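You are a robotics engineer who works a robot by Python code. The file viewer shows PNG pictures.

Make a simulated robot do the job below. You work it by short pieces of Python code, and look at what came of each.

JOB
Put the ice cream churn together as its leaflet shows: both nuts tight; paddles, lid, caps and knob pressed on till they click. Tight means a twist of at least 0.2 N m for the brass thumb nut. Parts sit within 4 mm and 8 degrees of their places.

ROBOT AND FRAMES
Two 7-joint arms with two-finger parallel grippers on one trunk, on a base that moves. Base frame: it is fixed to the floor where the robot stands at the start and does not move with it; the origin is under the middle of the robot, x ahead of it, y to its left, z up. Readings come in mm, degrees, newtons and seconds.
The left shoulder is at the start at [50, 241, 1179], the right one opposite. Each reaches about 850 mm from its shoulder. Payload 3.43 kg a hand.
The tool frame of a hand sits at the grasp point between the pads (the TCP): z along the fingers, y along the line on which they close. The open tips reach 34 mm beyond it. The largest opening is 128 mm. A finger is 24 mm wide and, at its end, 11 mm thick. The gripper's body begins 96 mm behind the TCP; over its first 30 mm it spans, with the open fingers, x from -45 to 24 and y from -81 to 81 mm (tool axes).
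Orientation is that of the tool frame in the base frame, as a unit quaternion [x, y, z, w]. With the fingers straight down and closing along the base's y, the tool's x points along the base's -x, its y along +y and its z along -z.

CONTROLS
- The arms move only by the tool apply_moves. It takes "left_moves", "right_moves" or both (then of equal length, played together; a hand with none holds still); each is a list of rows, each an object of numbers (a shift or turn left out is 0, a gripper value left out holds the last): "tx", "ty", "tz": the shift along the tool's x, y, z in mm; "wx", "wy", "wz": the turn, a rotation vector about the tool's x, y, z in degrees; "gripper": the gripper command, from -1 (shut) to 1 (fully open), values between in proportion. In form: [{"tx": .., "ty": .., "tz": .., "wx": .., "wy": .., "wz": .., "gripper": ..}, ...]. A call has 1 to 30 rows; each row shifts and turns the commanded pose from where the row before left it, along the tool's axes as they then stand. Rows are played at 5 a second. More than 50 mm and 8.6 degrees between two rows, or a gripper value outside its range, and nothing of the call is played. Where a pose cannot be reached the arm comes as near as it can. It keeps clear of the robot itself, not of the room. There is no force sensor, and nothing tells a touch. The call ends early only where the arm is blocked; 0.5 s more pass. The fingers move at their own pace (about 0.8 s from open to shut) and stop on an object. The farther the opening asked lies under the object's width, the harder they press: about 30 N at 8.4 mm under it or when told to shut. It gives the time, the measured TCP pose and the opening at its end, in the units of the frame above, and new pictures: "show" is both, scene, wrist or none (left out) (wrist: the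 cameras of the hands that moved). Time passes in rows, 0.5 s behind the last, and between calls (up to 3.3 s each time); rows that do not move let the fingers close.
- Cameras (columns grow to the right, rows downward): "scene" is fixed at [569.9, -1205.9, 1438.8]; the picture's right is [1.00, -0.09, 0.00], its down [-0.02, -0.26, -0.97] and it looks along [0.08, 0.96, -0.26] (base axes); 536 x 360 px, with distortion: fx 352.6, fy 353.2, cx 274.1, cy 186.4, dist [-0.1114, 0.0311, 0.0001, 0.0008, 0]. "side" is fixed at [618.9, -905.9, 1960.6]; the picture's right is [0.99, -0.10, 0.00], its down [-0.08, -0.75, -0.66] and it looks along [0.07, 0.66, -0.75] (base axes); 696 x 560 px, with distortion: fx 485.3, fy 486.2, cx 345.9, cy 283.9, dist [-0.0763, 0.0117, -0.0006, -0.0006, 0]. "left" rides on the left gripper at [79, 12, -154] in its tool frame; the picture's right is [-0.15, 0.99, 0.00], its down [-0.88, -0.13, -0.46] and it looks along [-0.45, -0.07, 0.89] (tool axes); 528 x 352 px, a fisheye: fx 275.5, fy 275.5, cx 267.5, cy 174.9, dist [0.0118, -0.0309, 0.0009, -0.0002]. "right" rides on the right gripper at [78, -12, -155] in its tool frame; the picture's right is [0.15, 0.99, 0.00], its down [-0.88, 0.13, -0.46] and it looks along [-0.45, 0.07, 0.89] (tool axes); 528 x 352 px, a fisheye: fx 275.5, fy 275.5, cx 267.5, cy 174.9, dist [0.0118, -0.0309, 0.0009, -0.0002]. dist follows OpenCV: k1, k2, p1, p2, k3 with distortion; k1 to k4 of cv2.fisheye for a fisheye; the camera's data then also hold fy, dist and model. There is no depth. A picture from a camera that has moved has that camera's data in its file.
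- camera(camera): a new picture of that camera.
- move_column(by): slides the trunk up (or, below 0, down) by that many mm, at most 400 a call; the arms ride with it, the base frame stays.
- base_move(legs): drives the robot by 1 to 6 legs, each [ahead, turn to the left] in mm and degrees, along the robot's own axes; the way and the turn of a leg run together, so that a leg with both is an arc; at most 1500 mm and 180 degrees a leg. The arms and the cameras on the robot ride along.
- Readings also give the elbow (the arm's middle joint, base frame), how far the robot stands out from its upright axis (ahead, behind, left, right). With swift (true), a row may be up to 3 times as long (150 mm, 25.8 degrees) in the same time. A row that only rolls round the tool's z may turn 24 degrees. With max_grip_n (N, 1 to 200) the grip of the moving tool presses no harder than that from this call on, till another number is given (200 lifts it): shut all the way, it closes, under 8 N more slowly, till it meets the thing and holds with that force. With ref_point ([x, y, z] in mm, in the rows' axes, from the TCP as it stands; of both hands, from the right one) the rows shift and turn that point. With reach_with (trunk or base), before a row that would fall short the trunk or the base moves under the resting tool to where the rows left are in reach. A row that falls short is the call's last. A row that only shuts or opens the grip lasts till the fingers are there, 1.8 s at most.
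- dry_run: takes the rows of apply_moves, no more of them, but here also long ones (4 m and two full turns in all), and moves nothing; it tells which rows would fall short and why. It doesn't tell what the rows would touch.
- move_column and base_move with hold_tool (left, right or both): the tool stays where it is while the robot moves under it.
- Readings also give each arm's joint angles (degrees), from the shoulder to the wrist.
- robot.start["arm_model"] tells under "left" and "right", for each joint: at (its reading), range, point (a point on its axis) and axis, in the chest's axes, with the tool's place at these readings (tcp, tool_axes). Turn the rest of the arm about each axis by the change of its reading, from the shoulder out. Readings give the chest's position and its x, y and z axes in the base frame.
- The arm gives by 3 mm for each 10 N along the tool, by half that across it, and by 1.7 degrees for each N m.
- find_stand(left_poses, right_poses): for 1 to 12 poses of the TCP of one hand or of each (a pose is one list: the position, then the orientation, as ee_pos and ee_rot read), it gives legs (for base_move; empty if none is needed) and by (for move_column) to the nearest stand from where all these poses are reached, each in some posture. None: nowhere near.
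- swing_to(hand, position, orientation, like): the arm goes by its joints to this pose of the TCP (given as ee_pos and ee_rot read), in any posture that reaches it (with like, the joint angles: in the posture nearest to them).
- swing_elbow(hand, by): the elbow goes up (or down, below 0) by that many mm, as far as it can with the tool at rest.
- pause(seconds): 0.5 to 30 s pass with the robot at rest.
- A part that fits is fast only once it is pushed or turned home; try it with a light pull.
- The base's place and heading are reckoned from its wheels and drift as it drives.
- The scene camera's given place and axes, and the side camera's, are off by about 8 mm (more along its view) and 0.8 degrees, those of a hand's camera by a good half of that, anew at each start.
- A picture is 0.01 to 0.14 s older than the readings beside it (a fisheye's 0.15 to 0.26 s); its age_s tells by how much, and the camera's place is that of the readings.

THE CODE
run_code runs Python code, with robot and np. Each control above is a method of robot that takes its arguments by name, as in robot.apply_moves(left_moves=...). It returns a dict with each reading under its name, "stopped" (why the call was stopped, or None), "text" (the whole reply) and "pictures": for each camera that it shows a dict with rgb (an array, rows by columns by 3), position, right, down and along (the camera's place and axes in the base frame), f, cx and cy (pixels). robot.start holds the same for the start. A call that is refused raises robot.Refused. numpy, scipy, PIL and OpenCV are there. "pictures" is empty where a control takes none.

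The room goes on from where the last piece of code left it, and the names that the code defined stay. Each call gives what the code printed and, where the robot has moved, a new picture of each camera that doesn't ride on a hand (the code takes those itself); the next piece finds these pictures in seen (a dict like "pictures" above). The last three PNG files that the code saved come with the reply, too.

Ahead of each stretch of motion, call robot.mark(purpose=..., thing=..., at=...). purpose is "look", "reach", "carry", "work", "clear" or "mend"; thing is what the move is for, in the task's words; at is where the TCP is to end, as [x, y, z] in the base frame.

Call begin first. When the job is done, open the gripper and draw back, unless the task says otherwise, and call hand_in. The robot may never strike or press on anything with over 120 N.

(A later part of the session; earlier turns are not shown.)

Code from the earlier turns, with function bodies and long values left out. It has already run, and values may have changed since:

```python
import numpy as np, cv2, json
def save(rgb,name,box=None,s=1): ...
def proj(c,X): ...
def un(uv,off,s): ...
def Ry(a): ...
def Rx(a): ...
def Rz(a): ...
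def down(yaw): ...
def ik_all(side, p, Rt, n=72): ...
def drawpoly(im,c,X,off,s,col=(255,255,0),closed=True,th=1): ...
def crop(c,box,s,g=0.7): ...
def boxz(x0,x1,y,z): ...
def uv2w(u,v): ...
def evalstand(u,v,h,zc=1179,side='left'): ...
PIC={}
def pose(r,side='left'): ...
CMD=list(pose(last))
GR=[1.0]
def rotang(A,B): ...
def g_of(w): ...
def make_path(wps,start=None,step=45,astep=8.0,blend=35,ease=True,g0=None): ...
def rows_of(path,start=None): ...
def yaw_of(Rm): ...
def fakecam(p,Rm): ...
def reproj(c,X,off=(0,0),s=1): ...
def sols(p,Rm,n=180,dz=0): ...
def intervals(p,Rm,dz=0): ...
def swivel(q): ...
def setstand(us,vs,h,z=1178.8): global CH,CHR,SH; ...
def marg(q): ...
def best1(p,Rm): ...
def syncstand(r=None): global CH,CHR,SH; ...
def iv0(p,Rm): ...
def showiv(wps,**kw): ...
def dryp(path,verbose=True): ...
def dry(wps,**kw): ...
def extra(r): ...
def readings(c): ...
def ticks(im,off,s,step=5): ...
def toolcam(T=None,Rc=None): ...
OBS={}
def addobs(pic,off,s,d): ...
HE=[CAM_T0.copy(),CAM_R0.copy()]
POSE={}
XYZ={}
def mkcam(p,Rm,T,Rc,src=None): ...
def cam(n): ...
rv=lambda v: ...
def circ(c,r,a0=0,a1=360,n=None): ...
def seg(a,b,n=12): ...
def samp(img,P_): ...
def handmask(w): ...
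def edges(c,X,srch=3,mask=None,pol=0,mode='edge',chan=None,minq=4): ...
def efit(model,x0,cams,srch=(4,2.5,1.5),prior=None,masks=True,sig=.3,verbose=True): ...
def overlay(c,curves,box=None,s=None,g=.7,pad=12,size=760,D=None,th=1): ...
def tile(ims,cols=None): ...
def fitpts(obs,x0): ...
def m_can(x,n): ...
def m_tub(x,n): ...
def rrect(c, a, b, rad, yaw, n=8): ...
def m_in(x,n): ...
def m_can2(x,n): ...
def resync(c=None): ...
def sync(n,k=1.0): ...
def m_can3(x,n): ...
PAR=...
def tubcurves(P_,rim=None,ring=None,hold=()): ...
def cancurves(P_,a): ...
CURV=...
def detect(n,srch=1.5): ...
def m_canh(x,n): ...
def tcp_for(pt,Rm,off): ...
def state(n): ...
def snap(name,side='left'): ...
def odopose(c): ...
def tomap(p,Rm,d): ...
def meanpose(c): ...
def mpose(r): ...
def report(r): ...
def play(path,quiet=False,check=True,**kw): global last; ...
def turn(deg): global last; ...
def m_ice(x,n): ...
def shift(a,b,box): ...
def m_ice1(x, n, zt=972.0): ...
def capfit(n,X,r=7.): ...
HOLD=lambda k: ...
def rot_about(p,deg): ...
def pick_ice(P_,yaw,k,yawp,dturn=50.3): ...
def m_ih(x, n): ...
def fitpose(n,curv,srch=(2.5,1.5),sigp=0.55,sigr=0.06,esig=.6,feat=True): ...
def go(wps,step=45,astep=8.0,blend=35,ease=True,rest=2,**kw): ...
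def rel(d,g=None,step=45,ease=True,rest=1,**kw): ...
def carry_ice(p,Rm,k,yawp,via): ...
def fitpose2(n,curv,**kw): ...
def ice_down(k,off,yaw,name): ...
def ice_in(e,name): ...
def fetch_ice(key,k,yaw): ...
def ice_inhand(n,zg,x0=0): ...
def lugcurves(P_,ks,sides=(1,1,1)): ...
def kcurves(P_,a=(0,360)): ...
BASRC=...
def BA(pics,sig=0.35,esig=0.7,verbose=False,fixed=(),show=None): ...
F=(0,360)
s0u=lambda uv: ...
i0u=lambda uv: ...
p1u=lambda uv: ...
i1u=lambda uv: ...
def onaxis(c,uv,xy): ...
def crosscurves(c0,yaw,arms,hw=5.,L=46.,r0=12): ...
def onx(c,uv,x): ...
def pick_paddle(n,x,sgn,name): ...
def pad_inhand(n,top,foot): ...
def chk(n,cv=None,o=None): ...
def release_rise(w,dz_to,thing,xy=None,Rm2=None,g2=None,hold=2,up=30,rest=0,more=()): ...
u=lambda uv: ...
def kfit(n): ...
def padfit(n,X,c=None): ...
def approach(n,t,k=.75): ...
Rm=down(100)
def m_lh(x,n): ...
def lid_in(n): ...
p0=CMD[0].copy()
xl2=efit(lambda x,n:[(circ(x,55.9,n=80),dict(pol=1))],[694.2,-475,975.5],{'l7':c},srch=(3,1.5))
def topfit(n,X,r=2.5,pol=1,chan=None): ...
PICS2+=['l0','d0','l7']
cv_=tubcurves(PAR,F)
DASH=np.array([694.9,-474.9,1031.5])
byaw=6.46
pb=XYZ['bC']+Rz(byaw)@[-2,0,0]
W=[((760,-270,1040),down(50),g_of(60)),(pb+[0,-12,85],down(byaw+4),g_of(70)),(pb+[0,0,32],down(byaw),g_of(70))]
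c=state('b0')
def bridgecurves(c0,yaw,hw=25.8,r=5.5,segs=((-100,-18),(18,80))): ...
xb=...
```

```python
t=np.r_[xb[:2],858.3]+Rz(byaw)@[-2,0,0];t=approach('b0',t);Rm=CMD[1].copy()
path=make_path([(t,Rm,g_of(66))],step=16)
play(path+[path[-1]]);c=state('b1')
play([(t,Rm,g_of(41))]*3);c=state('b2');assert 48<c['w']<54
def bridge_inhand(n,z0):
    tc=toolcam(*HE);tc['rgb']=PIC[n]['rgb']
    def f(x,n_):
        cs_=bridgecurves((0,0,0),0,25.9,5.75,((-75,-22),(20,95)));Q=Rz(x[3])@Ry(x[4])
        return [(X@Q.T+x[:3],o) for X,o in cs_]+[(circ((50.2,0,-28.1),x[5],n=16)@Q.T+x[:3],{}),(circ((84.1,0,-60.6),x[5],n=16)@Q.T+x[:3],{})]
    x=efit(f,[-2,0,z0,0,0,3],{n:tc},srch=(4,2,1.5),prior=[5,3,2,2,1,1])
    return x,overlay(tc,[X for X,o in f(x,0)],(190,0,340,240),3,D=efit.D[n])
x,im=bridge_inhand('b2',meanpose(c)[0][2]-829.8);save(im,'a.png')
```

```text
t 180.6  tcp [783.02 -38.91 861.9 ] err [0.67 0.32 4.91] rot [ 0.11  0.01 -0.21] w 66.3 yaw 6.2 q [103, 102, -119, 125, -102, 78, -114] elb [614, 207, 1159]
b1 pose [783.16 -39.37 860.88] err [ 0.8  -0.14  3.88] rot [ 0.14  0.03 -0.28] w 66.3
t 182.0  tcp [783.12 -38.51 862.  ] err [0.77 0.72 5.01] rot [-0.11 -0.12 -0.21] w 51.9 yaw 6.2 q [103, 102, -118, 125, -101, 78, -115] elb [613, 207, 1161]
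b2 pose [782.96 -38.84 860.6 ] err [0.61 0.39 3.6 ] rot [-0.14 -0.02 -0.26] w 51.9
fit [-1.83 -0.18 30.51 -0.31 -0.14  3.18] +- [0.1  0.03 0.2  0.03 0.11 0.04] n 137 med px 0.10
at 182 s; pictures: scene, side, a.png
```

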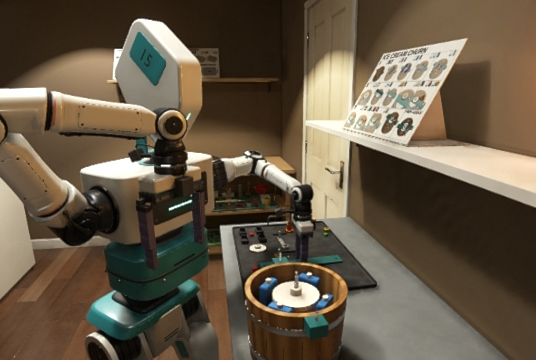

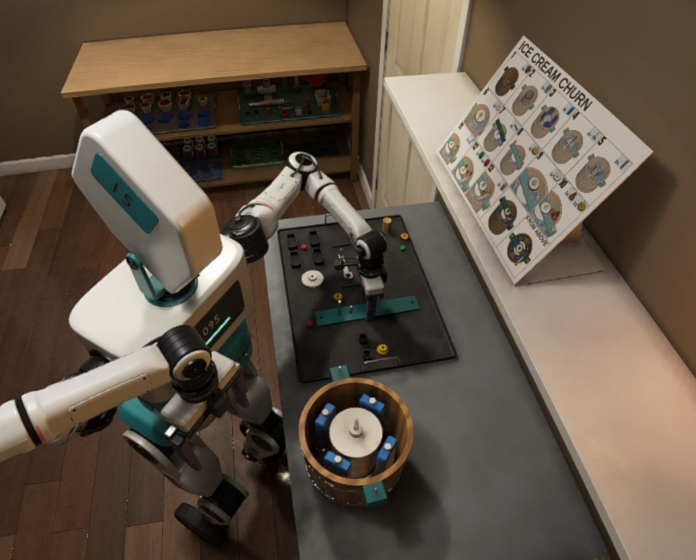

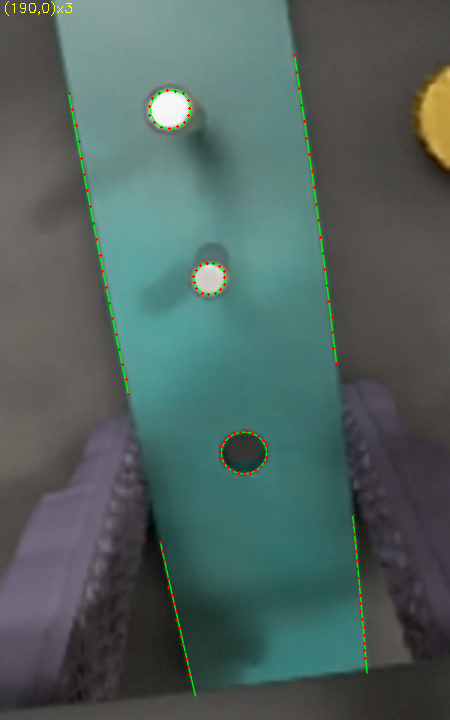

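```python
robot.mark(purpose='carry',thing='bridge',at=[694,-477,1032])
rel((0,-3,40),step=20,rest=2);c=state('b3')
x,im=bridge_inhand('b3',30.5);save(im,'a.png')
Rm=down(98.9)
W=[((785,-110,1010),down(22)),((775,-260,1090),down(60)),((715,-430,1092),down(95)),((694.5,-477,1082),Rm)]
dry(W)
```

```text
t 183.3  tcp [784.72 -39.31 898.5 ] err [2.37 2.91 1.51] rot [ 0.11  0.01 -0.21] w 51.9 yaw 6.2 q [106, 103, -113, 126, -97, 87, -115] elb [609, 208, 1155]
b3 pose [784.51 -40.66 898.51] err [2.16 1.56 1.51] rot [ 0.12  0.05 -0.24] w 51.9
fit [-1.82 -0.12 30.51 -0.36 -0.09  3.19] +- [0.1  0.04 0.21 0.04 0.12 0.04] n 130 med px 0.10
15 rows: every row is in reach
at 183 s; pictures: scene, side, a.png
```

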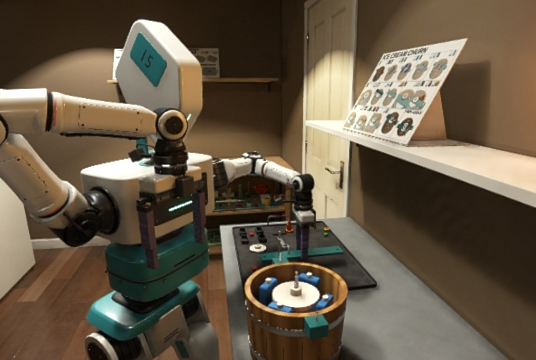

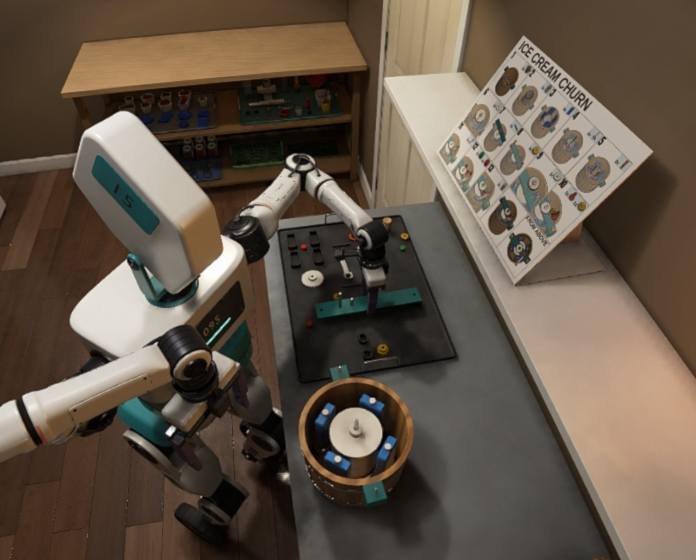

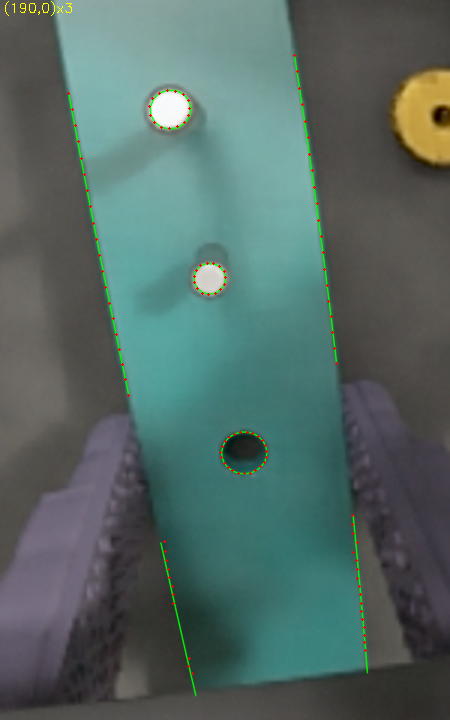

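```python
BY=PAR['tyaw']+180;Rm=down(BY-.36);off=np.array([-1.82,-.14,30.5])
tgt=np.array([PAR['tx']+.15,PAR['ty']+.05,1047.]);t=tcp_for(tgt,Rm,off)
CMD[0]+=[1,.8,1]
W=[((788,-120,1020),down(18)),((780,-235,1093),down(48)),((715,-425,1095),down(92)),(t,Rm)]
go(W,blend=25)
def lugs2(P_): return lugcurves(P_,(0,1))
c=state('b4');p,Rr=fitpose2('b4',tubcurves(PAR,(110,265))+tubcurves(PAR,(-65,85)))
x,im=bridge_inhand('b4',30.5)
def bridge_err(p,Rr,x):
    Q=Rr@Rz(x[3])@Ry(x[4]);c0=p+Rr@x[:3];T=np.array([PAR['tx'],PAR['ty'],995.3]);A=Rz(PAR['tyaw'])@[138.2,0,0]
    print('far hole',c0+Q@[138.2,0,0]-T-A,'near hole',c0-Q@[138.2,0,0]-T+A,'centre',c0-T)
    return c0-T,np.degrees(np.arctan2(Q[1,0],Q[0,0]))-PAR['tyaw']
e,ey=bridge_err(p,Rr,x);print(e,ey)
save(overlay(cam('b4'),[X for X,o in cv_],(100,0,440,250),3,D=fitpose.D),'a.png')
```

```text
t 187.0  tcp [ 694.49 -477.86 1074.3 ] err [ 0.04 -1.05 -3.2 ] rot [ 0.27 -0.39 -0.25] w 51.9 yaw 98.3 q [118, 15, -103, 85, -63, 88, 20] elb [737, -179, 1316]
b4 pose [ 694.35 -477.61 1074.2 ] err [-0.09 -0.81 -3.3 ] rot [ 0.29 -0.36 -0.26] w 51.9
b4 pose fix [-0.47 -0.25 -0.42  0.   -0.   -0.  ] n 100 med px 0.10
fit [-2.05 -0.16 30.29 -0.32 -0.15  3.18] +- [0.12 0.03 0.22 0.03 0.13 0.04] n 131 med px 0.18
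far hole [-0.94 -0.73 47.26] near hole [ 0.48 -0.52 49.13] centre [-0.23 -0.62 48.2 ]
[-0.23 -0.62 48.2 ] -0.2968867312121404
at 187 s; pictures: scene, side, a.png
```

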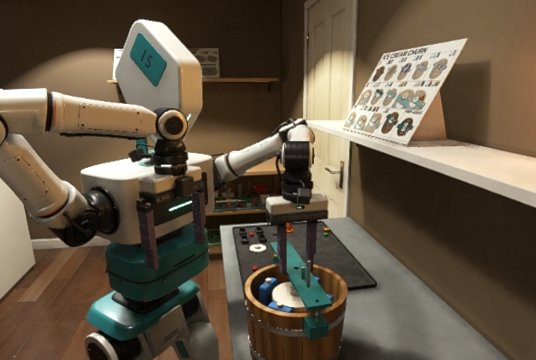

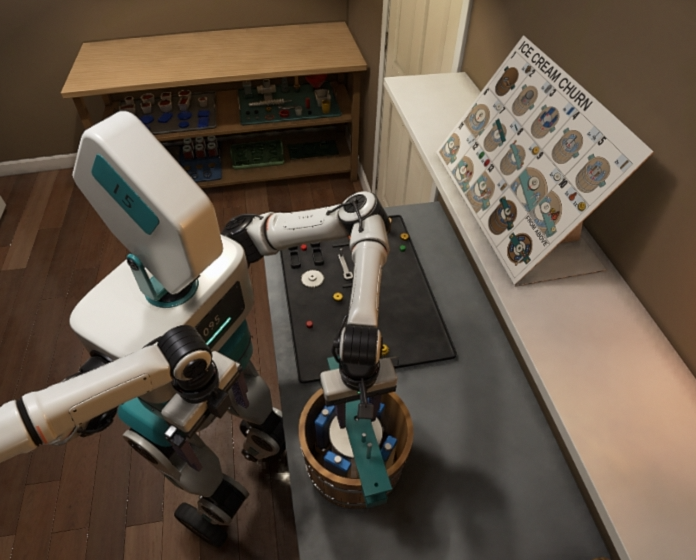

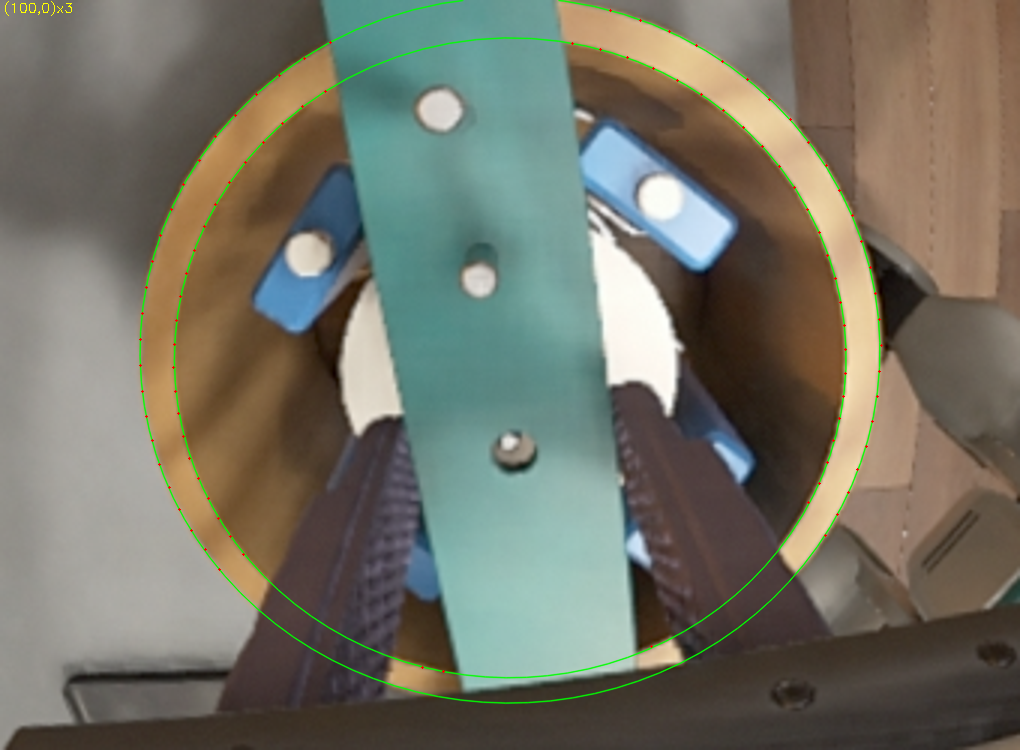

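```python
Rm=Rz(.25)@CMD[1];p0=CMD[0].copy()
go([(p0+[.2,.45,-6],Rm),(p0+[.2,.45,-17.5],Rm)],step=6,blend=0)
cvb=tubcurves(PAR,(115,262))+tubcurves(PAR,(-65,82))
c=state('b5');p,Rr=fitpose2('b5',cvb);xb,im=bridge_inhand('b5',30.5);e,ey=bridge_err(p,Rr,xb);print(e,ey)
```

```text
t 188.5  tcp [ 695.09 -476.56 1058.7 ] err [ 0.45 -0.21 -1.3 ] rot [ 0.2  -0.47 -0.17] w 51.9 yaw 98.6 q [116, 15, -104, 87, -65, 86, 21] elb [736, -177, 1311]
b5 pose [ 694.21 -476.42 1058.41] err [-0.43 -0.06 -1.59] rot [ 0.19 -0.41 -0.2 ] w 51.9
b5 pose fix [-0.31 -0.39 -0.31  0.   -0.    0.  ] n 95 med px 0.10
fit [-1.97 -0.16 30.51 -0.31 -0.11  3.16] +- [0.11 0.03 0.21 0.03 0.13 0.04] n 131 med px 0.13
far hole [-0.17  0.31 31.72] near hole [-0.18  0.31 32.88] centre [-0.18  0.31 32.3 ]
[-0.18  0.31 32.3 ] 0.001590921004435586
at 189 s; pictures: scene, side
```

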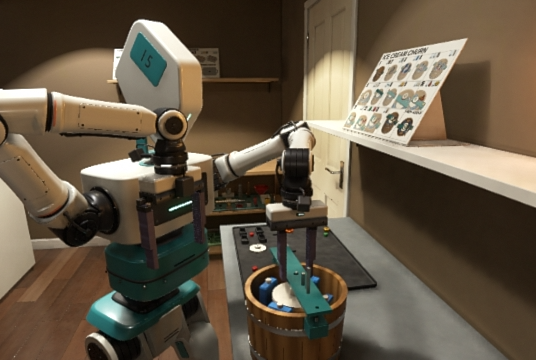

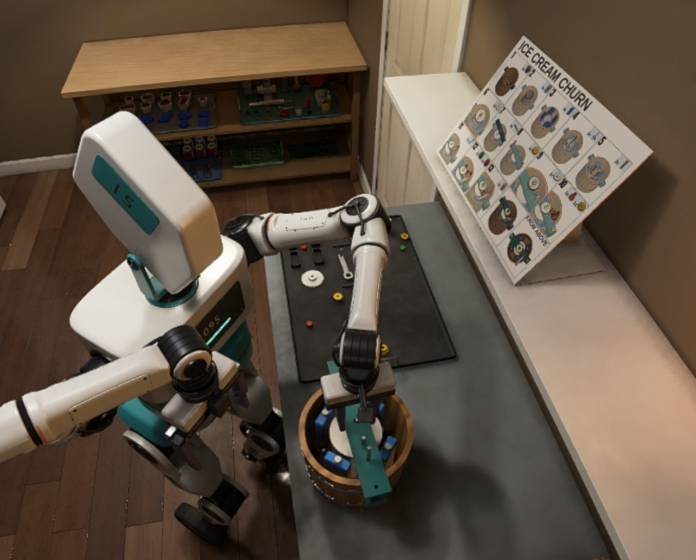

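```python
p0=CMD[0].copy()
go([(p0+[.1,-.15,-12],Rm)],step=3,ease=False)
c=state('b6');p,Rr=fitpose2('b6',cvb);xb,im=bridge_inhand('b6',30.5);e,ey=bridge_err(p,Rr,xb);print(e,ey)
if abs(xb[4])<.5 and e[2]<21.5:
    go([(CMD[0]+[0,0,-(e[2]-4.5)],Rm)],step=4,ease=False)
    c=state('b7');p,Rr=fitpose2('b7',cvb);xb,im=bridge_inhand('b7',30.5);e,ey=bridge_err(p,Rr,xb);print(e,ey)
save(im,'a.png')
```

```text
t 190.0  tcp [ 694.09 -478.16 1045.  ] err [-0.66 -1.65 -3.  ] rot [ 0.2  -0.47 -0.17] w 51.9 yaw 98.6 q [115, 15, -104, 88, -66, 85, 22] elb [740, -180, 1304]
b6 pose [ 693.72 -477.66 1045.64] err [-1.03 -1.16 -2.36] rot [ 0.21 -0.36 -0.15] w 51.9
b6 pose fix [ 0.08  0.3   0.08 -0.   -0.   -0.  ] n 96 med px 0.10
fit [-2.12 -0.16 30.39 -0.31 -0.26  3.19] +- [0.13 0.03 0.23 0.03 0.14 0.04] n 132 med px 0.20
far hole [-0.22 -0.07 19.05] near hole [-0.45 -0.12 21.02] centre [-0.34 -0.1  20.04]
[-0.34 -0.1  20.04] 0.04932222327965974
t 191.3  tcp [ 694.29 -477.06 1034.7 ] err [-0.45 -0.55  2.24] rot [ 0.1  -0.24 -0.17] w 51.9 yaw 98.6 q [114, 15, -105, 88, -67, 83, 22] elb [741, -178, 1301]
b7 pose [ 694.1  -477.1  1034.49] err [-0.64 -0.59  2.03] rot [ 0.13 -0.24 -0.19] w 51.9
b7 pose fix [ 0.37  0.13 -0.55 -0.   -0.    0.  ] n 96 med px 0.10
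fit [-2.51 -0.16 30.25 -0.3  -0.58  3.18] +- [0.15 0.04 0.23 0.03 0.17 0.04] n 129 med px 0.18
far hole [0.22 0.66 6.79] near hole [ 0.22  0.64 10.01] centre [0.22 0.65 8.4 ]
[0.22 0.65 8.4 ] 0.0013626983522243563
at 191 s; pictures: scene, side, a.png
```

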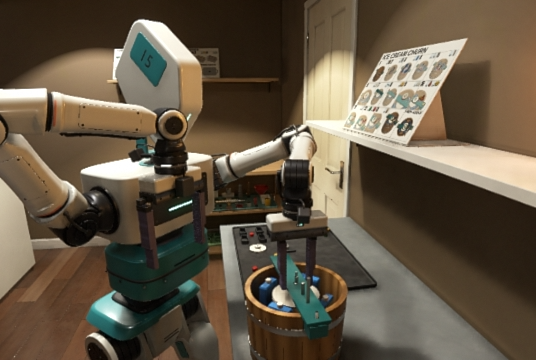

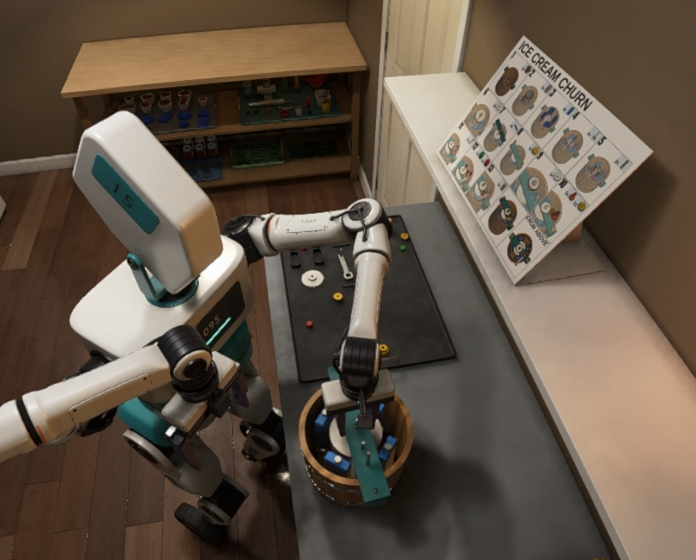

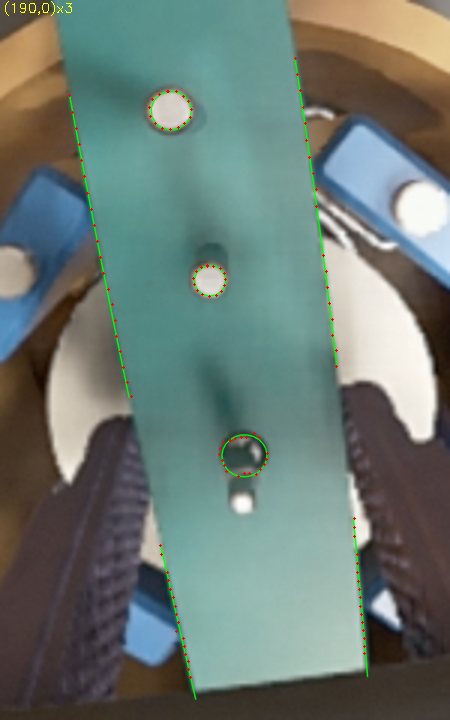

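```python
save(tile([crop(seen['scene'],(290,285,345,340),12,.7),crop(seen['side'],(315,345,405,515),5,.7)]),'a.png')
```

```text
at 191 s; pictures: a.png
```

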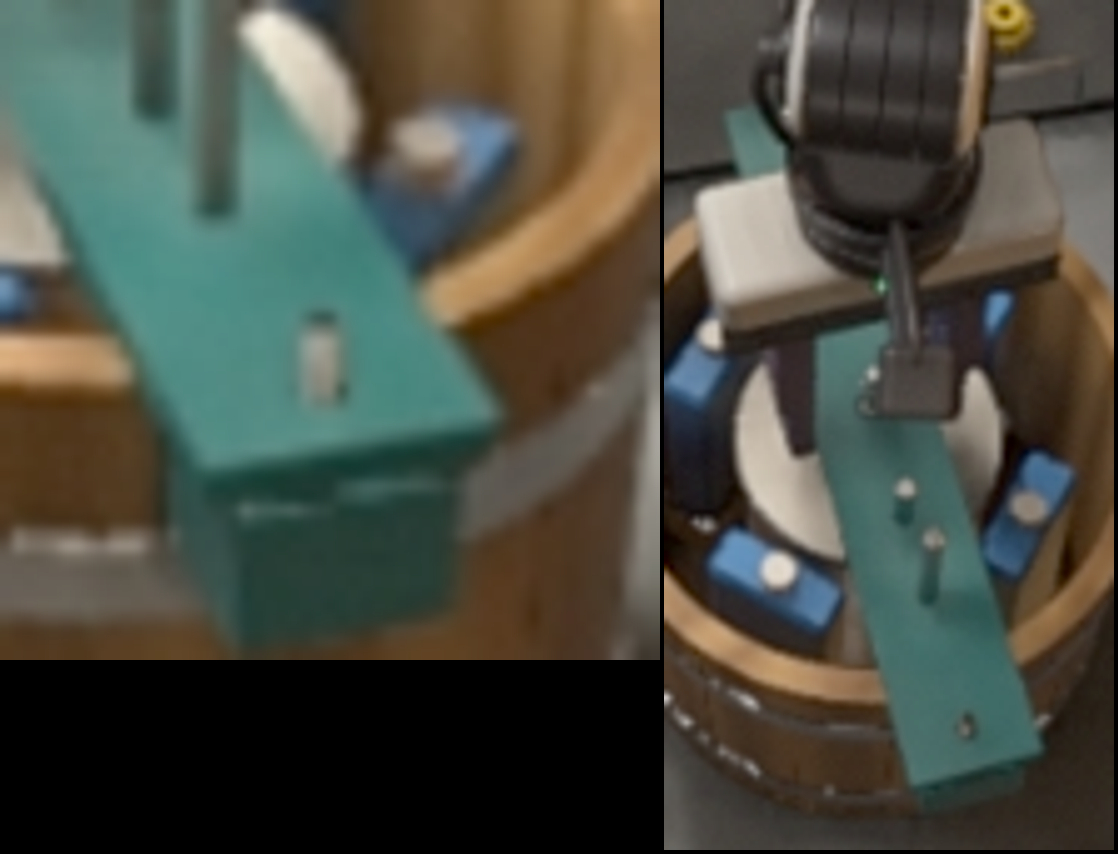

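```python
CMD0=CMD[0].copy()
release_rise(70,1100,'bridge',xy=(685,-400),up=40,rest=2,g2=g_of(62))
c=state('b8');p,Rr=fitpose2('b8',cvb);c=cam('b8')
def m_br(x,n):
    cs_=bridgecurves((0,0,0),0,25.9,5.75,m_br.segs)[1:];Q=Rz(x[3])@Ry(x[4])
    return [(X@Q.T+x[:3],o) for X,o in cs_]+[(circ((50.2,0,28.1),3.18,n=16)@Q.T+x[:3],{}),(circ((84.1,0,60.6),3.18,n=16)@Q.T+x[:3],{})][:m_br.np]
m_br.segs=((-150,-30),(-30,90));m_br.np=1
xb=efit(m_br,[694.3,-475,1002,PAR['tyaw'],0],{'b8':c},srch=(3,1.5),prior=[2,2,3,1,1])
sN=np.array([PAR['tx'],PAR['ty'],1017.])-Rz(PAR['tyaw'])@[138.4,0,0]
save(overlay(c,[X for X,o in m_br(xb,0)]+[sN,DASH],(170,0,370,240),4.5,D=efit.D['b8']),'a.png')
```

```text
t 193.5  tcp [ 685.09 -399.01 1098.1 ] err [ 0.09  0.99 -1.9 ] rot [ 0.25 -0.06 -0.33] w 61.9 yaw 98.5 q [123, 28, -101, 102, -61, 89, 24] elb [748, -102, 1330]
b8 pose [ 684.9  -399.97 1097.9 ] err [-0.1   0.03 -2.1 ] rot [ 0.16 -0.06 -0.25] w 61.9
b8 pose fix [ 0.06  0.55  0.21 -0.   -0.   -0.  ] n 84 med px 0.10
fit [ 694.09 -475.    999.17  -81.25    1.7 ] +- [0.31 1.98 0.67 0.05 0.55] n 68 med px 0.21
at 194 s; pictures: scene, side, a.png
```

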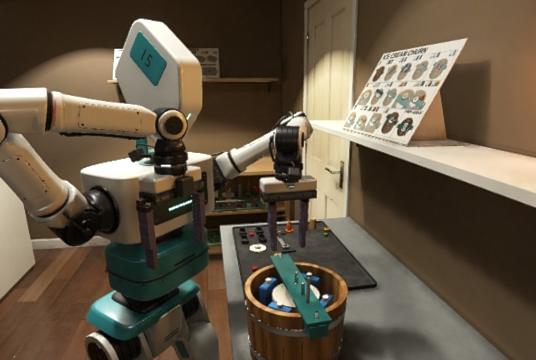

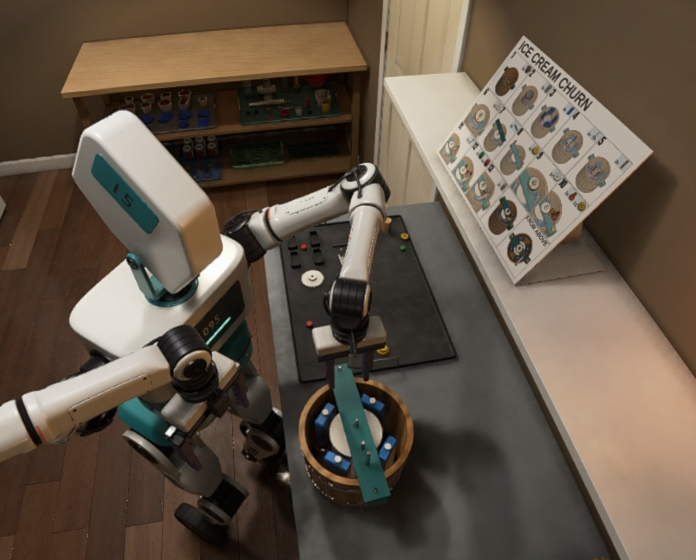

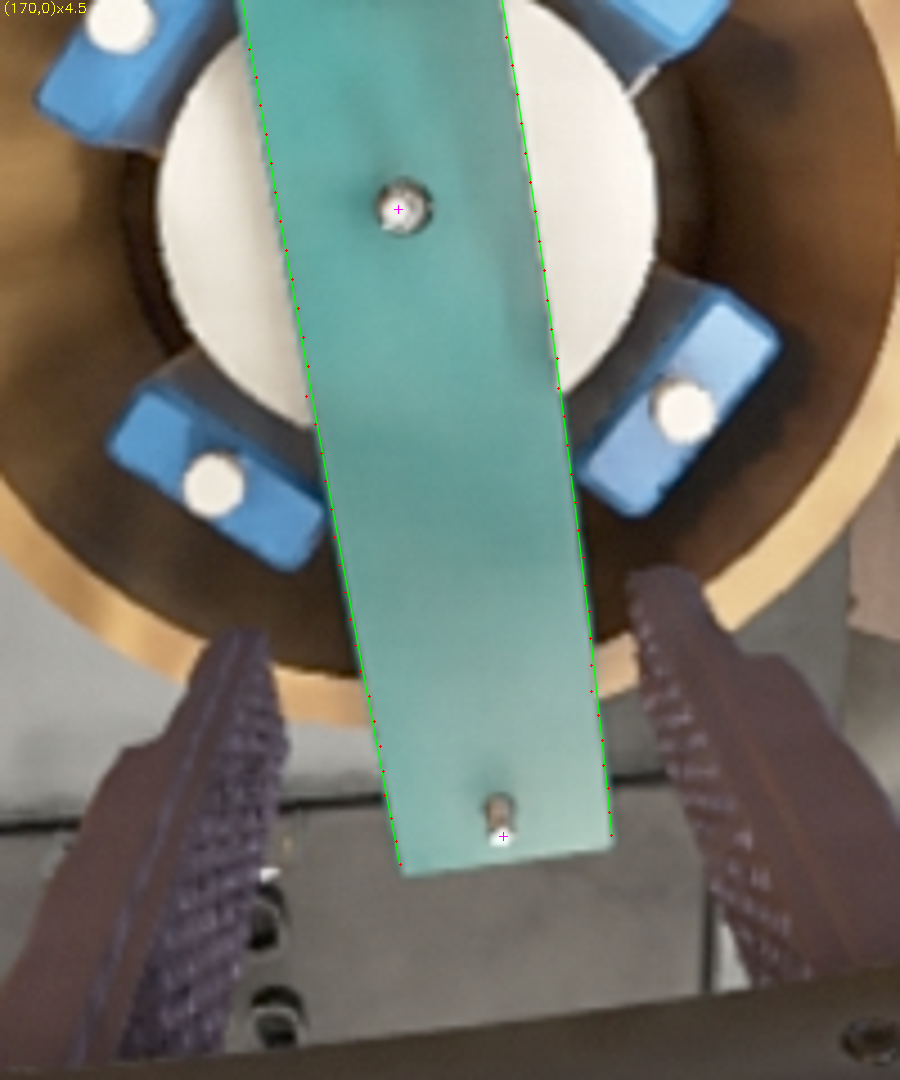

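```python
u=lambda uv:un(uv,(170,0),4.5);T=np.array([PAR['tx'],PAR['ty'],0]);Q=Rz(PAR['tyaw'])
hl=np.mean([np.linalg.norm((XYZ['bNR']+XYZ['bNL']-XYZ['bFR']-XYZ['bFL'])[:2])/4]);print('half length',hl,'holes',np.linalg.norm((XYZ['bA']-XYZ['bB'])[:2])/2)
print(onaxis(c,u((500,808)),T+Q@[-138.2,0,0]),onaxis(c,u((403,875)),T+Q@[-hl,25.9,0]),onaxis(c,u((614,846)),T+Q@[-hl,-25.9,0]),'stud top',onaxis(c,u((501,835)),T+Q@[-138.2,0,0]))
save(tile([crop(seen['scene'],(290,285,345,340),10,.7),crop(seen['scene'],(262,240,307,280),14,.7)]),'a.png')
```

```text
half length 152.71519630280014 holes 138.0639043522579
[ 672.85 -338.49 1003.86] [ 696.04 -320.15 1004.07] [ 644.96 -328.16 1004.25] stud top [ 673.26 -338.45 1016.75]
at 194 s; pictures: a.png
```

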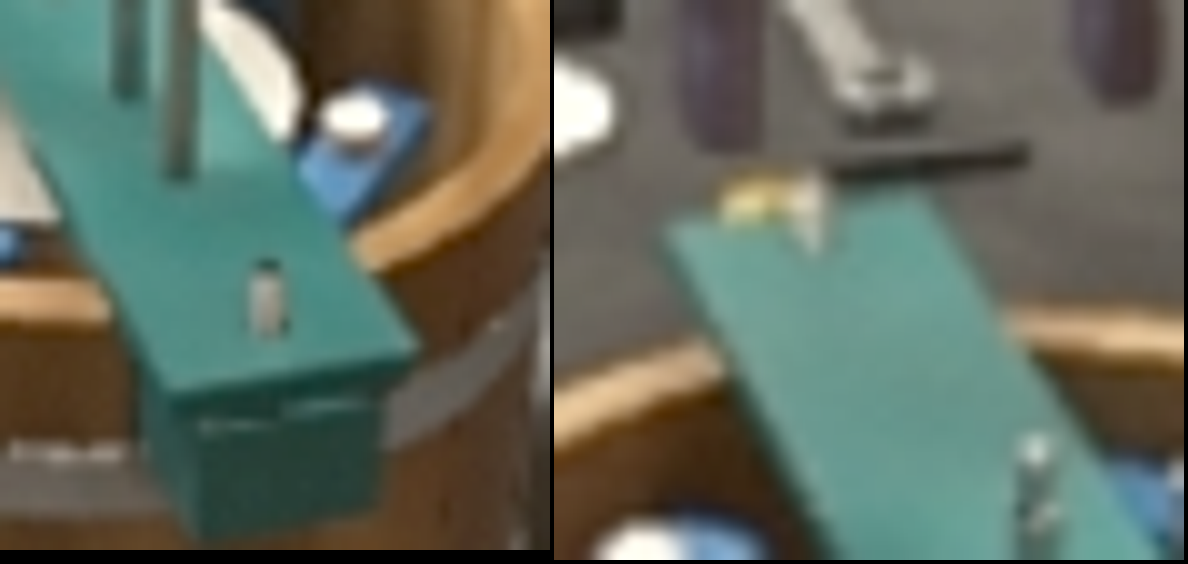

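```python
N1=XYZ['nut1'].copy();ZB=1003.7
for n in('l0','b0','t3'):
    x=efit(lambda x,n_:[(circ((x[0],x[1],N1[2]),x[2],n=40),dict(pol=1,chan=(1,.8,-.3)))],[N1[0]+1.5*(n=='b0'),N1[1]-2*(n=='b0'),14],{n:cam(n)},srch=(3,1.5))
c=cam('l0');im=overlay(c,[circ(N1,13.8),circ((N1[0],N1[1],822.3),13.8)],pad=6,size=450,g=.5)
im2=overlay(c,[circ(XYZ['red2'],8.5),circ((*XYZ['red2'][:2],822.3),8.5)],pad=6,size=450,g=.5)
save(tile([im,im2,overlay(cam('b0'),[],(310,18,355,63),10,g=.8)]),'a.png')
SN=T+Q@[-138.2,0,0];SF=T+Q@[138.2,0,0];print(SN,SF)
def z_(p,z): return np.r_[p[:2],z]
W1=[((745,-250,1060),down(130)),((735,-60,960),down(175)),(z_(N1,905),down(200)),(z_(N1,860),down(200))]
dry(W1)
dry(W1+[(z_(N1,905),down(200)),((740,-90,980),down(210)),((720,-250,1075),down(220)),(z_(SN,1075),down(228)),(z_(SN,1042),down(228))])
dry([((750,-520,1085),down(150)),(z_(SF,1075),down(200)),(z_(SF,1040),down(200))])
N2=XYZ['nut2']
dry([((800,-200,1040),down(120)),((900,100,930),down(170)),(z_(N2,900),down(200)),(z_(N2,860),down(200))])
G=XYZ['gear']
dry([((745,-250,1060),down(110)),((735,-20,950),down(130)),(z_(G,905),down(150)),(z_(G,862),down(150))])
```

```text
fit [701.03  18.52  12.92] +- [0.09 0.09 0.07] n 40 med px 0.11
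fit [702.52  16.72  12.82] +- [0.06 0.07 0.05] n 40 med px 0.19
fit [700.81  18.62  12.94] +- [0.14 0.11 0.09] n 31 med px 0.09
[ 672.75 -338.5     0.  ] [ 715.57 -611.57    0.  ]
16 rows: every row is in reach
27 rows: every row is in reach
15 rows: every row is in reach
19 rows: every row is in reach
16 rows: every row is in reach
at 194 s; pictures: scene, side, a.png
```

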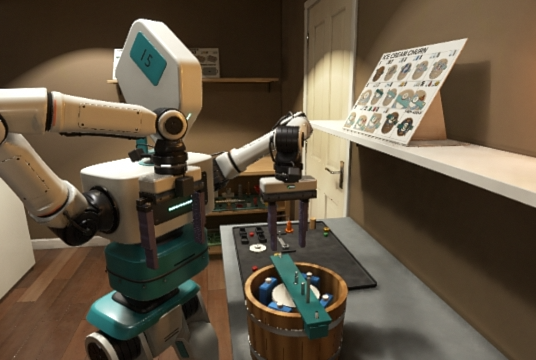

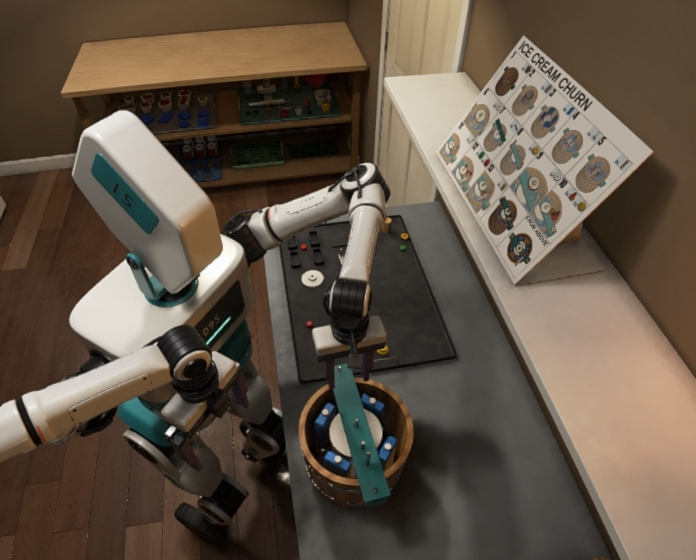

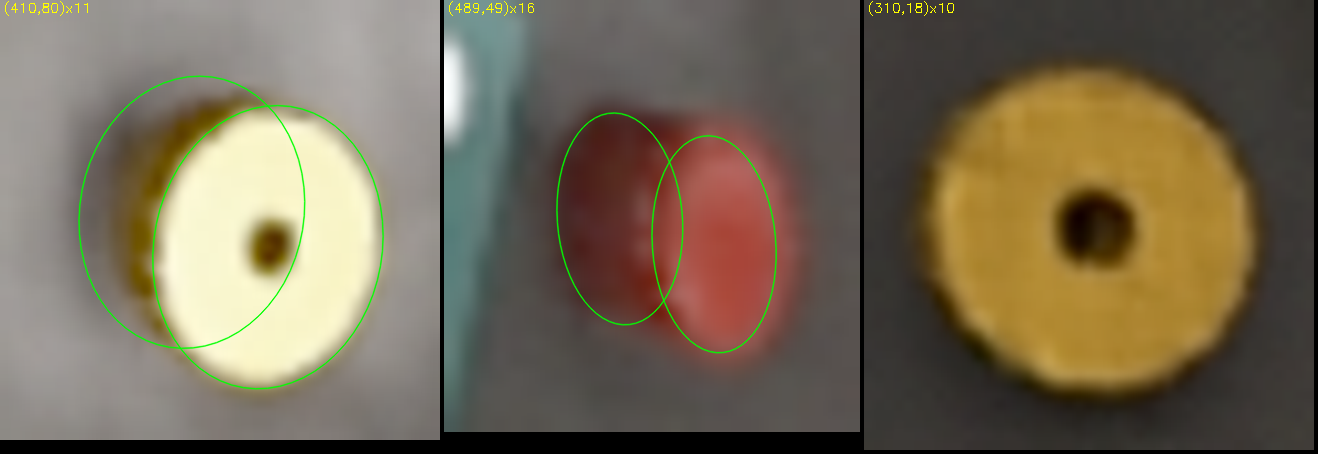

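```python
sync('b8',.6)
robot.mark(purpose='reach',thing='brass thumb nut',at=[701,18.5,860])
go([((745,-250,1050),down(135),g_of(52)),((735,-60,955),down(178),g_of(44)),(z_(N1,905),down(200),g_of(42)),(z_(N1,886),down(200),g_of(42))],blend=25)
c=state('n0')
def discfit(n,X,r,chan,c=None,pol=1,srch=(5,2.5,1.5)):
    c=c or cam(n)
    x=efit(lambda x,n_:[(circ((x[0],x[1],X[2]),x[2],n=40),dict(pol=pol,chan=chan))],[X[0],X[1],r],{n:c},srch=srch,prior=[10,10,.6],verbose=False)
    return x,overlay(c,[circ((x[0],x[1],X[2]),x[2])],pad=22,size=420,g=.8,D=efit.D[n])
x,im=discfit('n0',N1,12.9,(1,.8,-.3));h,im2=discfit('n0',z_(x,N1[2]),3.,(1,.8,-.3),pol=-1,srch=(2,1.5));print(x,h)
save(tile([im,im2,crop(c,(0,0,528,260),1.6)]),'a.png')
```

```text
t 197.5  tcp [699.62  20.22 886.  ] err [-1.32  1.78 -0.  ] rot [ 0.15 -0.21 -0.01] w 42.6 yaw -160.0 q [110, 130, -115, 140, -105, 94, 68] elb [477, 230, 1103]
n0 pose [699.46  19.77 885.89] err [-1.47  1.32 -0.11] rot [ 0.08 -0.19 -0.03] w 42.6
[699.14  15.97  12.93] [699.14  16.02   3.11]
at 198 s; pictures: scene, side, a.png
```

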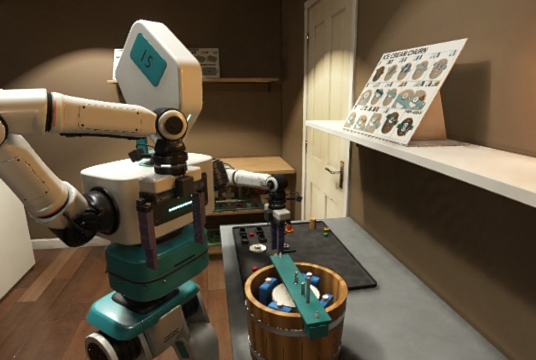

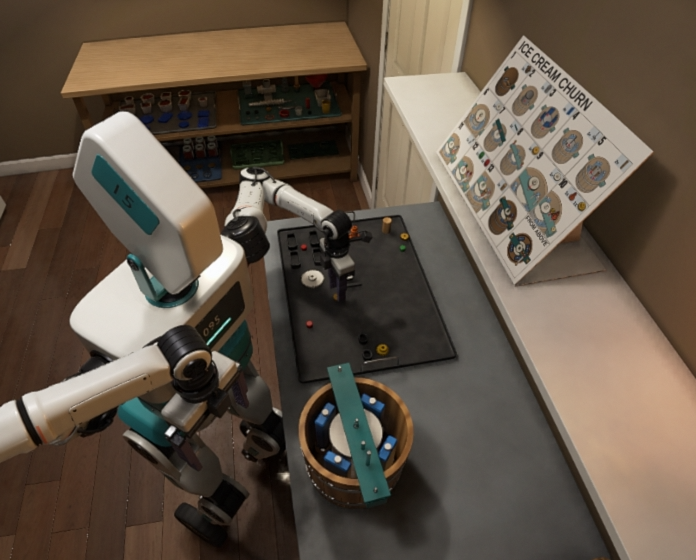

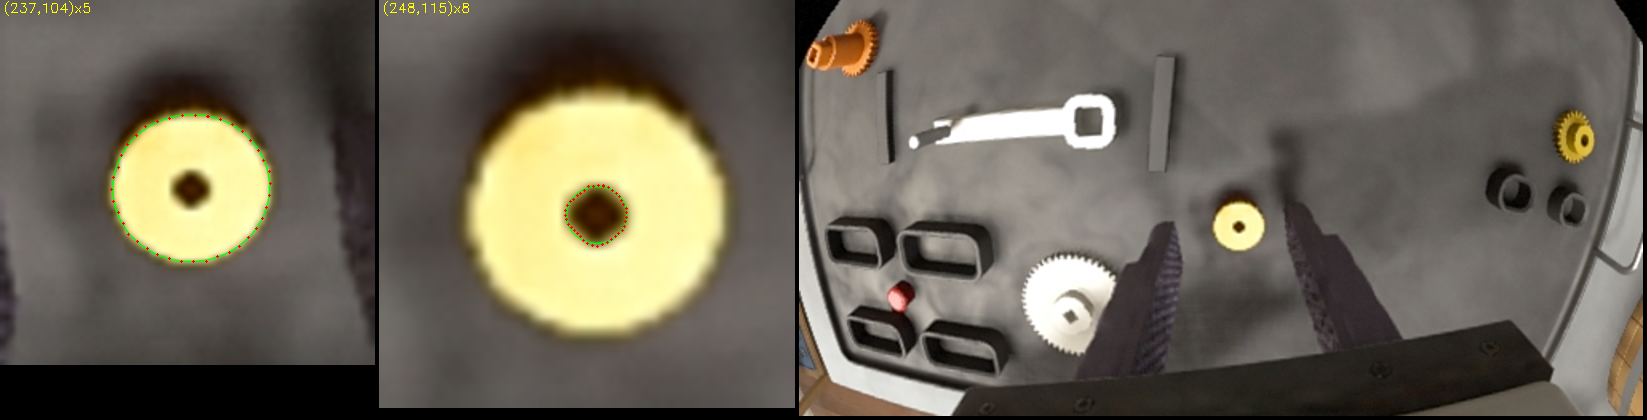

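```python
def obs_from(n,f,X): OBS.setdefault(f,{})[n]=proj(cam(n),X)
obs_from('n0','nut1',z_(h,N1[2]))
hb,_=discfit('b0',[702.5,16.7,N1[2]],3.,(1,.8,-.3),pol=-1,srch=(2,1.5));obs_from('b0','nut1',z_(hb,N1[2]))
addobs('b0',(130,0),3.5,dict(pinT=(407,138),pinS=(444,302),bC=(479,483)))
save(crop(PIC['n0'],(0,0,528,260),3,.8),'a.png')
```

```text
at 198 s; pictures: a.png
```

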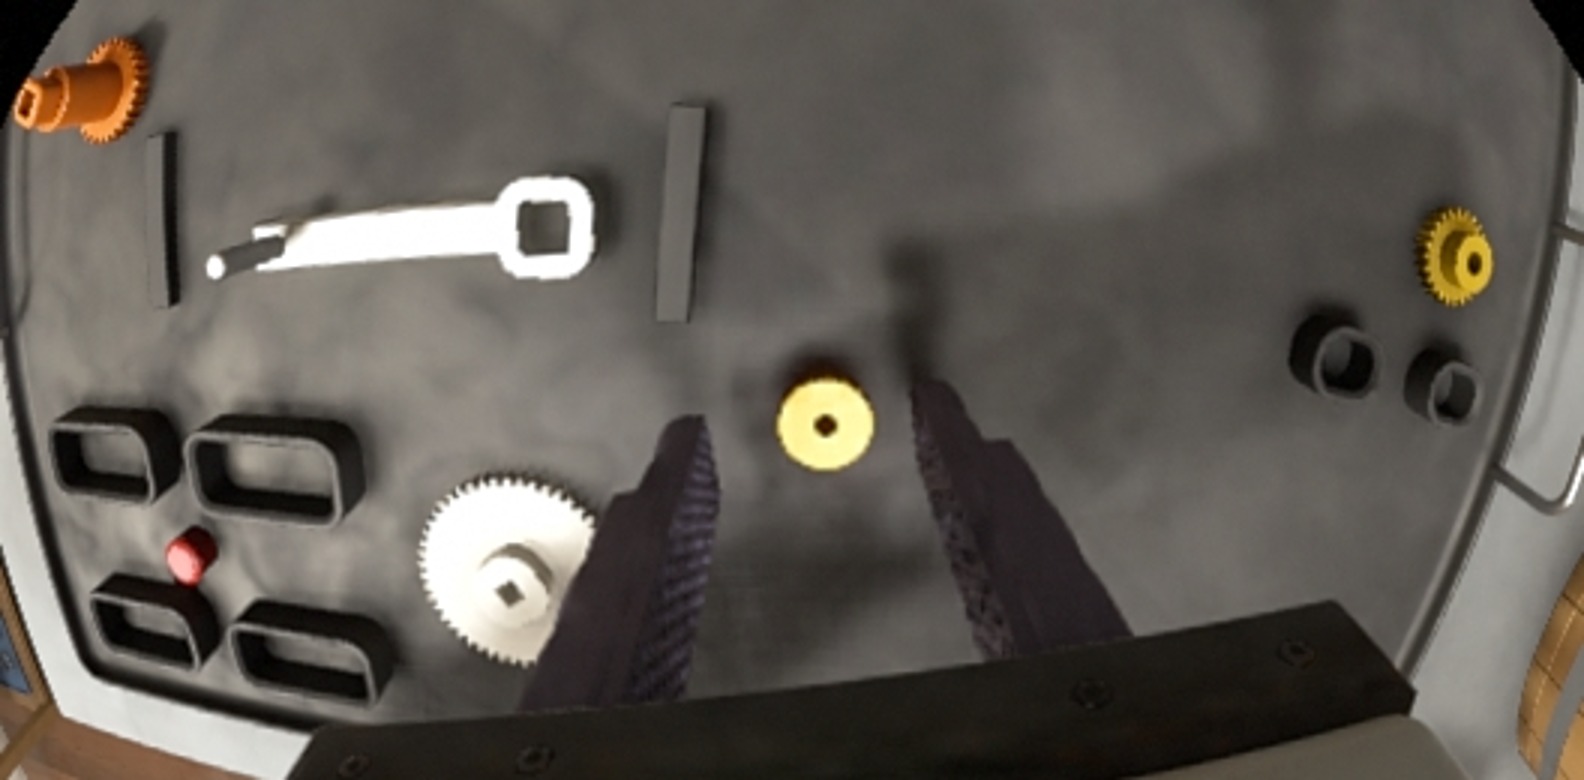

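```python
addobs('n0',(0,0),3,dict(gear=(511,591),idler=(1474,264),crankpin=(216,266),red1=(185,560),pinion=(27,103)))
addobs('t3',(0,0),3,dict(pinion=(1576,271)))
addobs('ig3',(0,0),2.5,dict(red1=(740,205)))
src=BASRC.replace("[(w,-64,34),(-w,-64,34),(w,64,34),(-w,64,34)]","np.array([(w,-64,34),(-w,-64,34),(w,64,34),(-w,64,34)])+[P_['fx'],0,0]");exec(src);PAR['fx']=0.
for n in('b4','b8'): CURV[n]=lambda P_:tubcurves(P_,(115,262))+tubcurves(P_,(-65,82));detect(n)
for n in('d3','d4','d5','d6'): pass
PICS2+=['n0','b0','b8']
KX=(PAR['kx'],PAR['ky']);PAR['kx'],PAR['ky']=693.46,-474.54
BA(PICS2,verbose=1,show=['nut1','gear','idler','crankpin','red1','pinion','bC','nut2','green','studN'])
```

```text
T [  78.74    7.59 -163.81] +- [0.36 0.25 0.66] rot [-0.46 -0.14  0.12] +- [0.04 0.05 0.06] w 11.2 cost 420 dof 2963 drift {7: [-0.1, -0.01, -0.32], 8: [-1.14, -1.88, -0.05], 9: [0.53, 0.11, -0.22], 10: [-0.07, 0.21, -0.29]}
tx=692.67(0.5) ty=-474.45(0.4) tz=995.54(0.7) ro=120.04(0.2) ri=107.84(0.1) tyaw=-81.11(0.1) ringz=841.28(1.0) ringr=56.05(0.2) hz=859.00(0.9) hr=75.85(0.2) ha=31.07(0.1) hb=13.95(0.1) cx=922.13(0.9) cy=-134.35(0.6) cz=964.29(1.3) cri=48.86(0.1) cro=51.89(0.1) lz=994.72(0.8) lw=19.91(0.2) le=154.68(0.4) kx=691.91(0.5) ky=-473.83(0.4) kz=970.11(0.8) fx=1.78(0.4)
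t3[-1.0, -0.2, 0.0] c4[0.4, 0.2, 0.8] i1c[0.1, -0.0, 0.3] iq2b[-0.3, 0.2, -0.8] ir2[0.3, -0.1, -0.6] iq0[-0.4, 0.4, 0.6] ir0[0.4, -0.5, 0.4] iq1[0.0, 0.1, -0.1] iq3[-0.3, -0.2, -0.3] ir3[0.2, 0.1, 0.8] ig3[0.0, 0.0, -0.3] i0[-0.4, 0.7, -0.1] s0[-0.9, 0.4, 0.7] t2[-0.2, -0.1, -0.2] c2[-0.4, -1.0, -0.1] d3[-0.9, 0.2, 0.2] d4[0.1, -0.0, -0.0] d5[0.4, -0.2, 0.0] d6[0.4, -0.1, -0.2] l0[-0.1, -0.2, -0.2] d0[0.1, 0.0, -0.1] l7[-0.6, -0.2, -0.4] n0[0.1, 0.2, -0.1] b0[0.2, -0.0, 0.1] b8[-0.0, 0.4, 0.2]
bC        [782.17 -35.87 829.52] +- [0.7 0.5 1. ] 
nut1      [699.48  18.93 836.34] +- [0.7 0.5 0.9] 
green     [933.34 213.14 828.38] +- [1.3 1.9 2.2] 
nut2      [947.68 261.03 836.66] +- [1.7 3.  3. ] 
idler     [ 805.68 -177.76  837.56] +- [0.6 0.6 1. ] 
crankpin  [725.85 193.08 860.27] +- [1.  1.8 2.1] 
gear      [627.92 104.25 838.25] +- [0.9 0.6 0.9] 
pinion    [779.09 280.67 870.27] +- [1.2 5.  3.9] 
studN     [ 671.74 -337.88 1017.51] +- [0.6 0.5 0.9] 
red1      [607.38 241.65 834.23] +- [1.1 0.8 1.1]
at 198 s; pictures: none, as the robot has not moved
```

```python
CMD[0]=meanpose(PIC['n0'])[0]-np.array([-1.47,1.32,-.11])
T=np.array([PAR['tx'],PAR['ty'],0]);Q=Rz(PAR['tyaw']);SN=T+Q@[-138.1,0,0];SF=T+Q@[138.1,0,0];DASH=DASH+[-1.55,.7,0];ZB=1003.9
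cv_=tubcurves(PAR,F);cvb=tubcurves(PAR,(115,262))+tubcurves(PAR,(-65,82))
N1=XYZ['nut1'].copy();h,_=discfit('n0',N1,3.,(1,.8,-.3),pol=-1,srch=(2,1.5));print(h,POSE['n0'][0]-CMD[0],SN)
t=approach('n0',z_(h,861));Rm=CMD[1].copy()
path=make_path([(t,Rm,g_of(38))],step=13)
play(path+[(t,Rm,g_of(16))]*4);c=state('n1');assert 24<c['w']<29
def nut_inhand(n,z0):
    tc=toolcam(*HE);tc['rgb']=PIC[n]['rgb']
    h,im=discfit(n,(0,0,z0),3.1,(1,.8,-.3),c=tc,pol=1,srch=(4,2,1.5));return h,im
zn=meanpose(c)[0][2]-N1[2];h,im=nut_inhand('n1',zn);print('in hand',h,zn)
robot.mark(purpose='carry',thing='brass thumb nut',at=[float(SN[0]),float(SN[1]),1050])
off=np.array([h[0],h[1],zn]);Rm=down(228);t=tcp_for(z_(SN,1017.3+14.3+12),Rm,off)
go([(z_(N1,900),CMD[1]),((735,-90,985),down(210)),((712,-250,1082),down(222)),(t+[0,6,10],Rm),(t,Rm)],blend=20)
c=state('n2')
m_br.segs=((-150,-30),(-30,90))
def tubref(): 
    Qb=Rz(PAR['tyaw']);c0=T+[0,0,ZB]
    return cvb+[(seg(c0+Qb@[a,s*25.9,0],c0+Qb@[b,s*25.9,0],14),dict(chan=(-.5,1,.8))) for s in(-1,1) for a,b in((-150,-122),(-105,-62),(62,105),(122,150))]
p,Rr=fitpose2('n2',cvb);h,im2=nut_inhand('n2',zn);print(h,'nut top - stud',p+Rr@np.r_[h[:2],zn]-z_(SN,1017.3))
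save(tile([im,overlay(cam('n2'),[X for X,o in tubref()]+[z_(SN,1017.3)],(60,0,460,260),2.8)]),'a.png')
```

```text
[699.12  19.01   3.11] [-1.35  1.55 -0.22] [ 671.33 -338.01    0.  ]
t 199.9  tcp [700.77  17.84 862.2 ] err [ 0.64 -0.01  1.03] rot [ 0.15 -0.21 -0.01] w 24.8 yaw -160.0 q [109, 128, -121, 139, -109, 89, 69] elb [489, 232, 1111]
n1 pose [700.71  17.3  862.02] err [ 0.57 -0.55  0.85] rot [ 0.1  -0.24 -0.01] w 24.8
in hand [-0.45 -0.24  3.06] 25.681501039024283
t 203.2  tcp [ 671.74 -338.01 1067.8 ] err [-0.07 -0.18 -1.48] rot [ 0.09 -0.21  0.01] w 24.8 yaw -132.0 q [121, 38, -101, 117, -64, 88, 159] elb [758, -48, 1306]
n2 pose [ 671.28 -338.33 1068.54] err [-0.53 -0.5  -0.74] rot [ 0.07 -0.18 -0.06] w 24.8
n2 pose fix [-0.22 -0.68 -0.65  0.   -0.   -0.  ] n 78 med px 0.10
[-0.37 -0.22  3.19] nut top - stud [-0.6  -1.1  24.91]
at 203 s; pictures: scene, side, a.png
```

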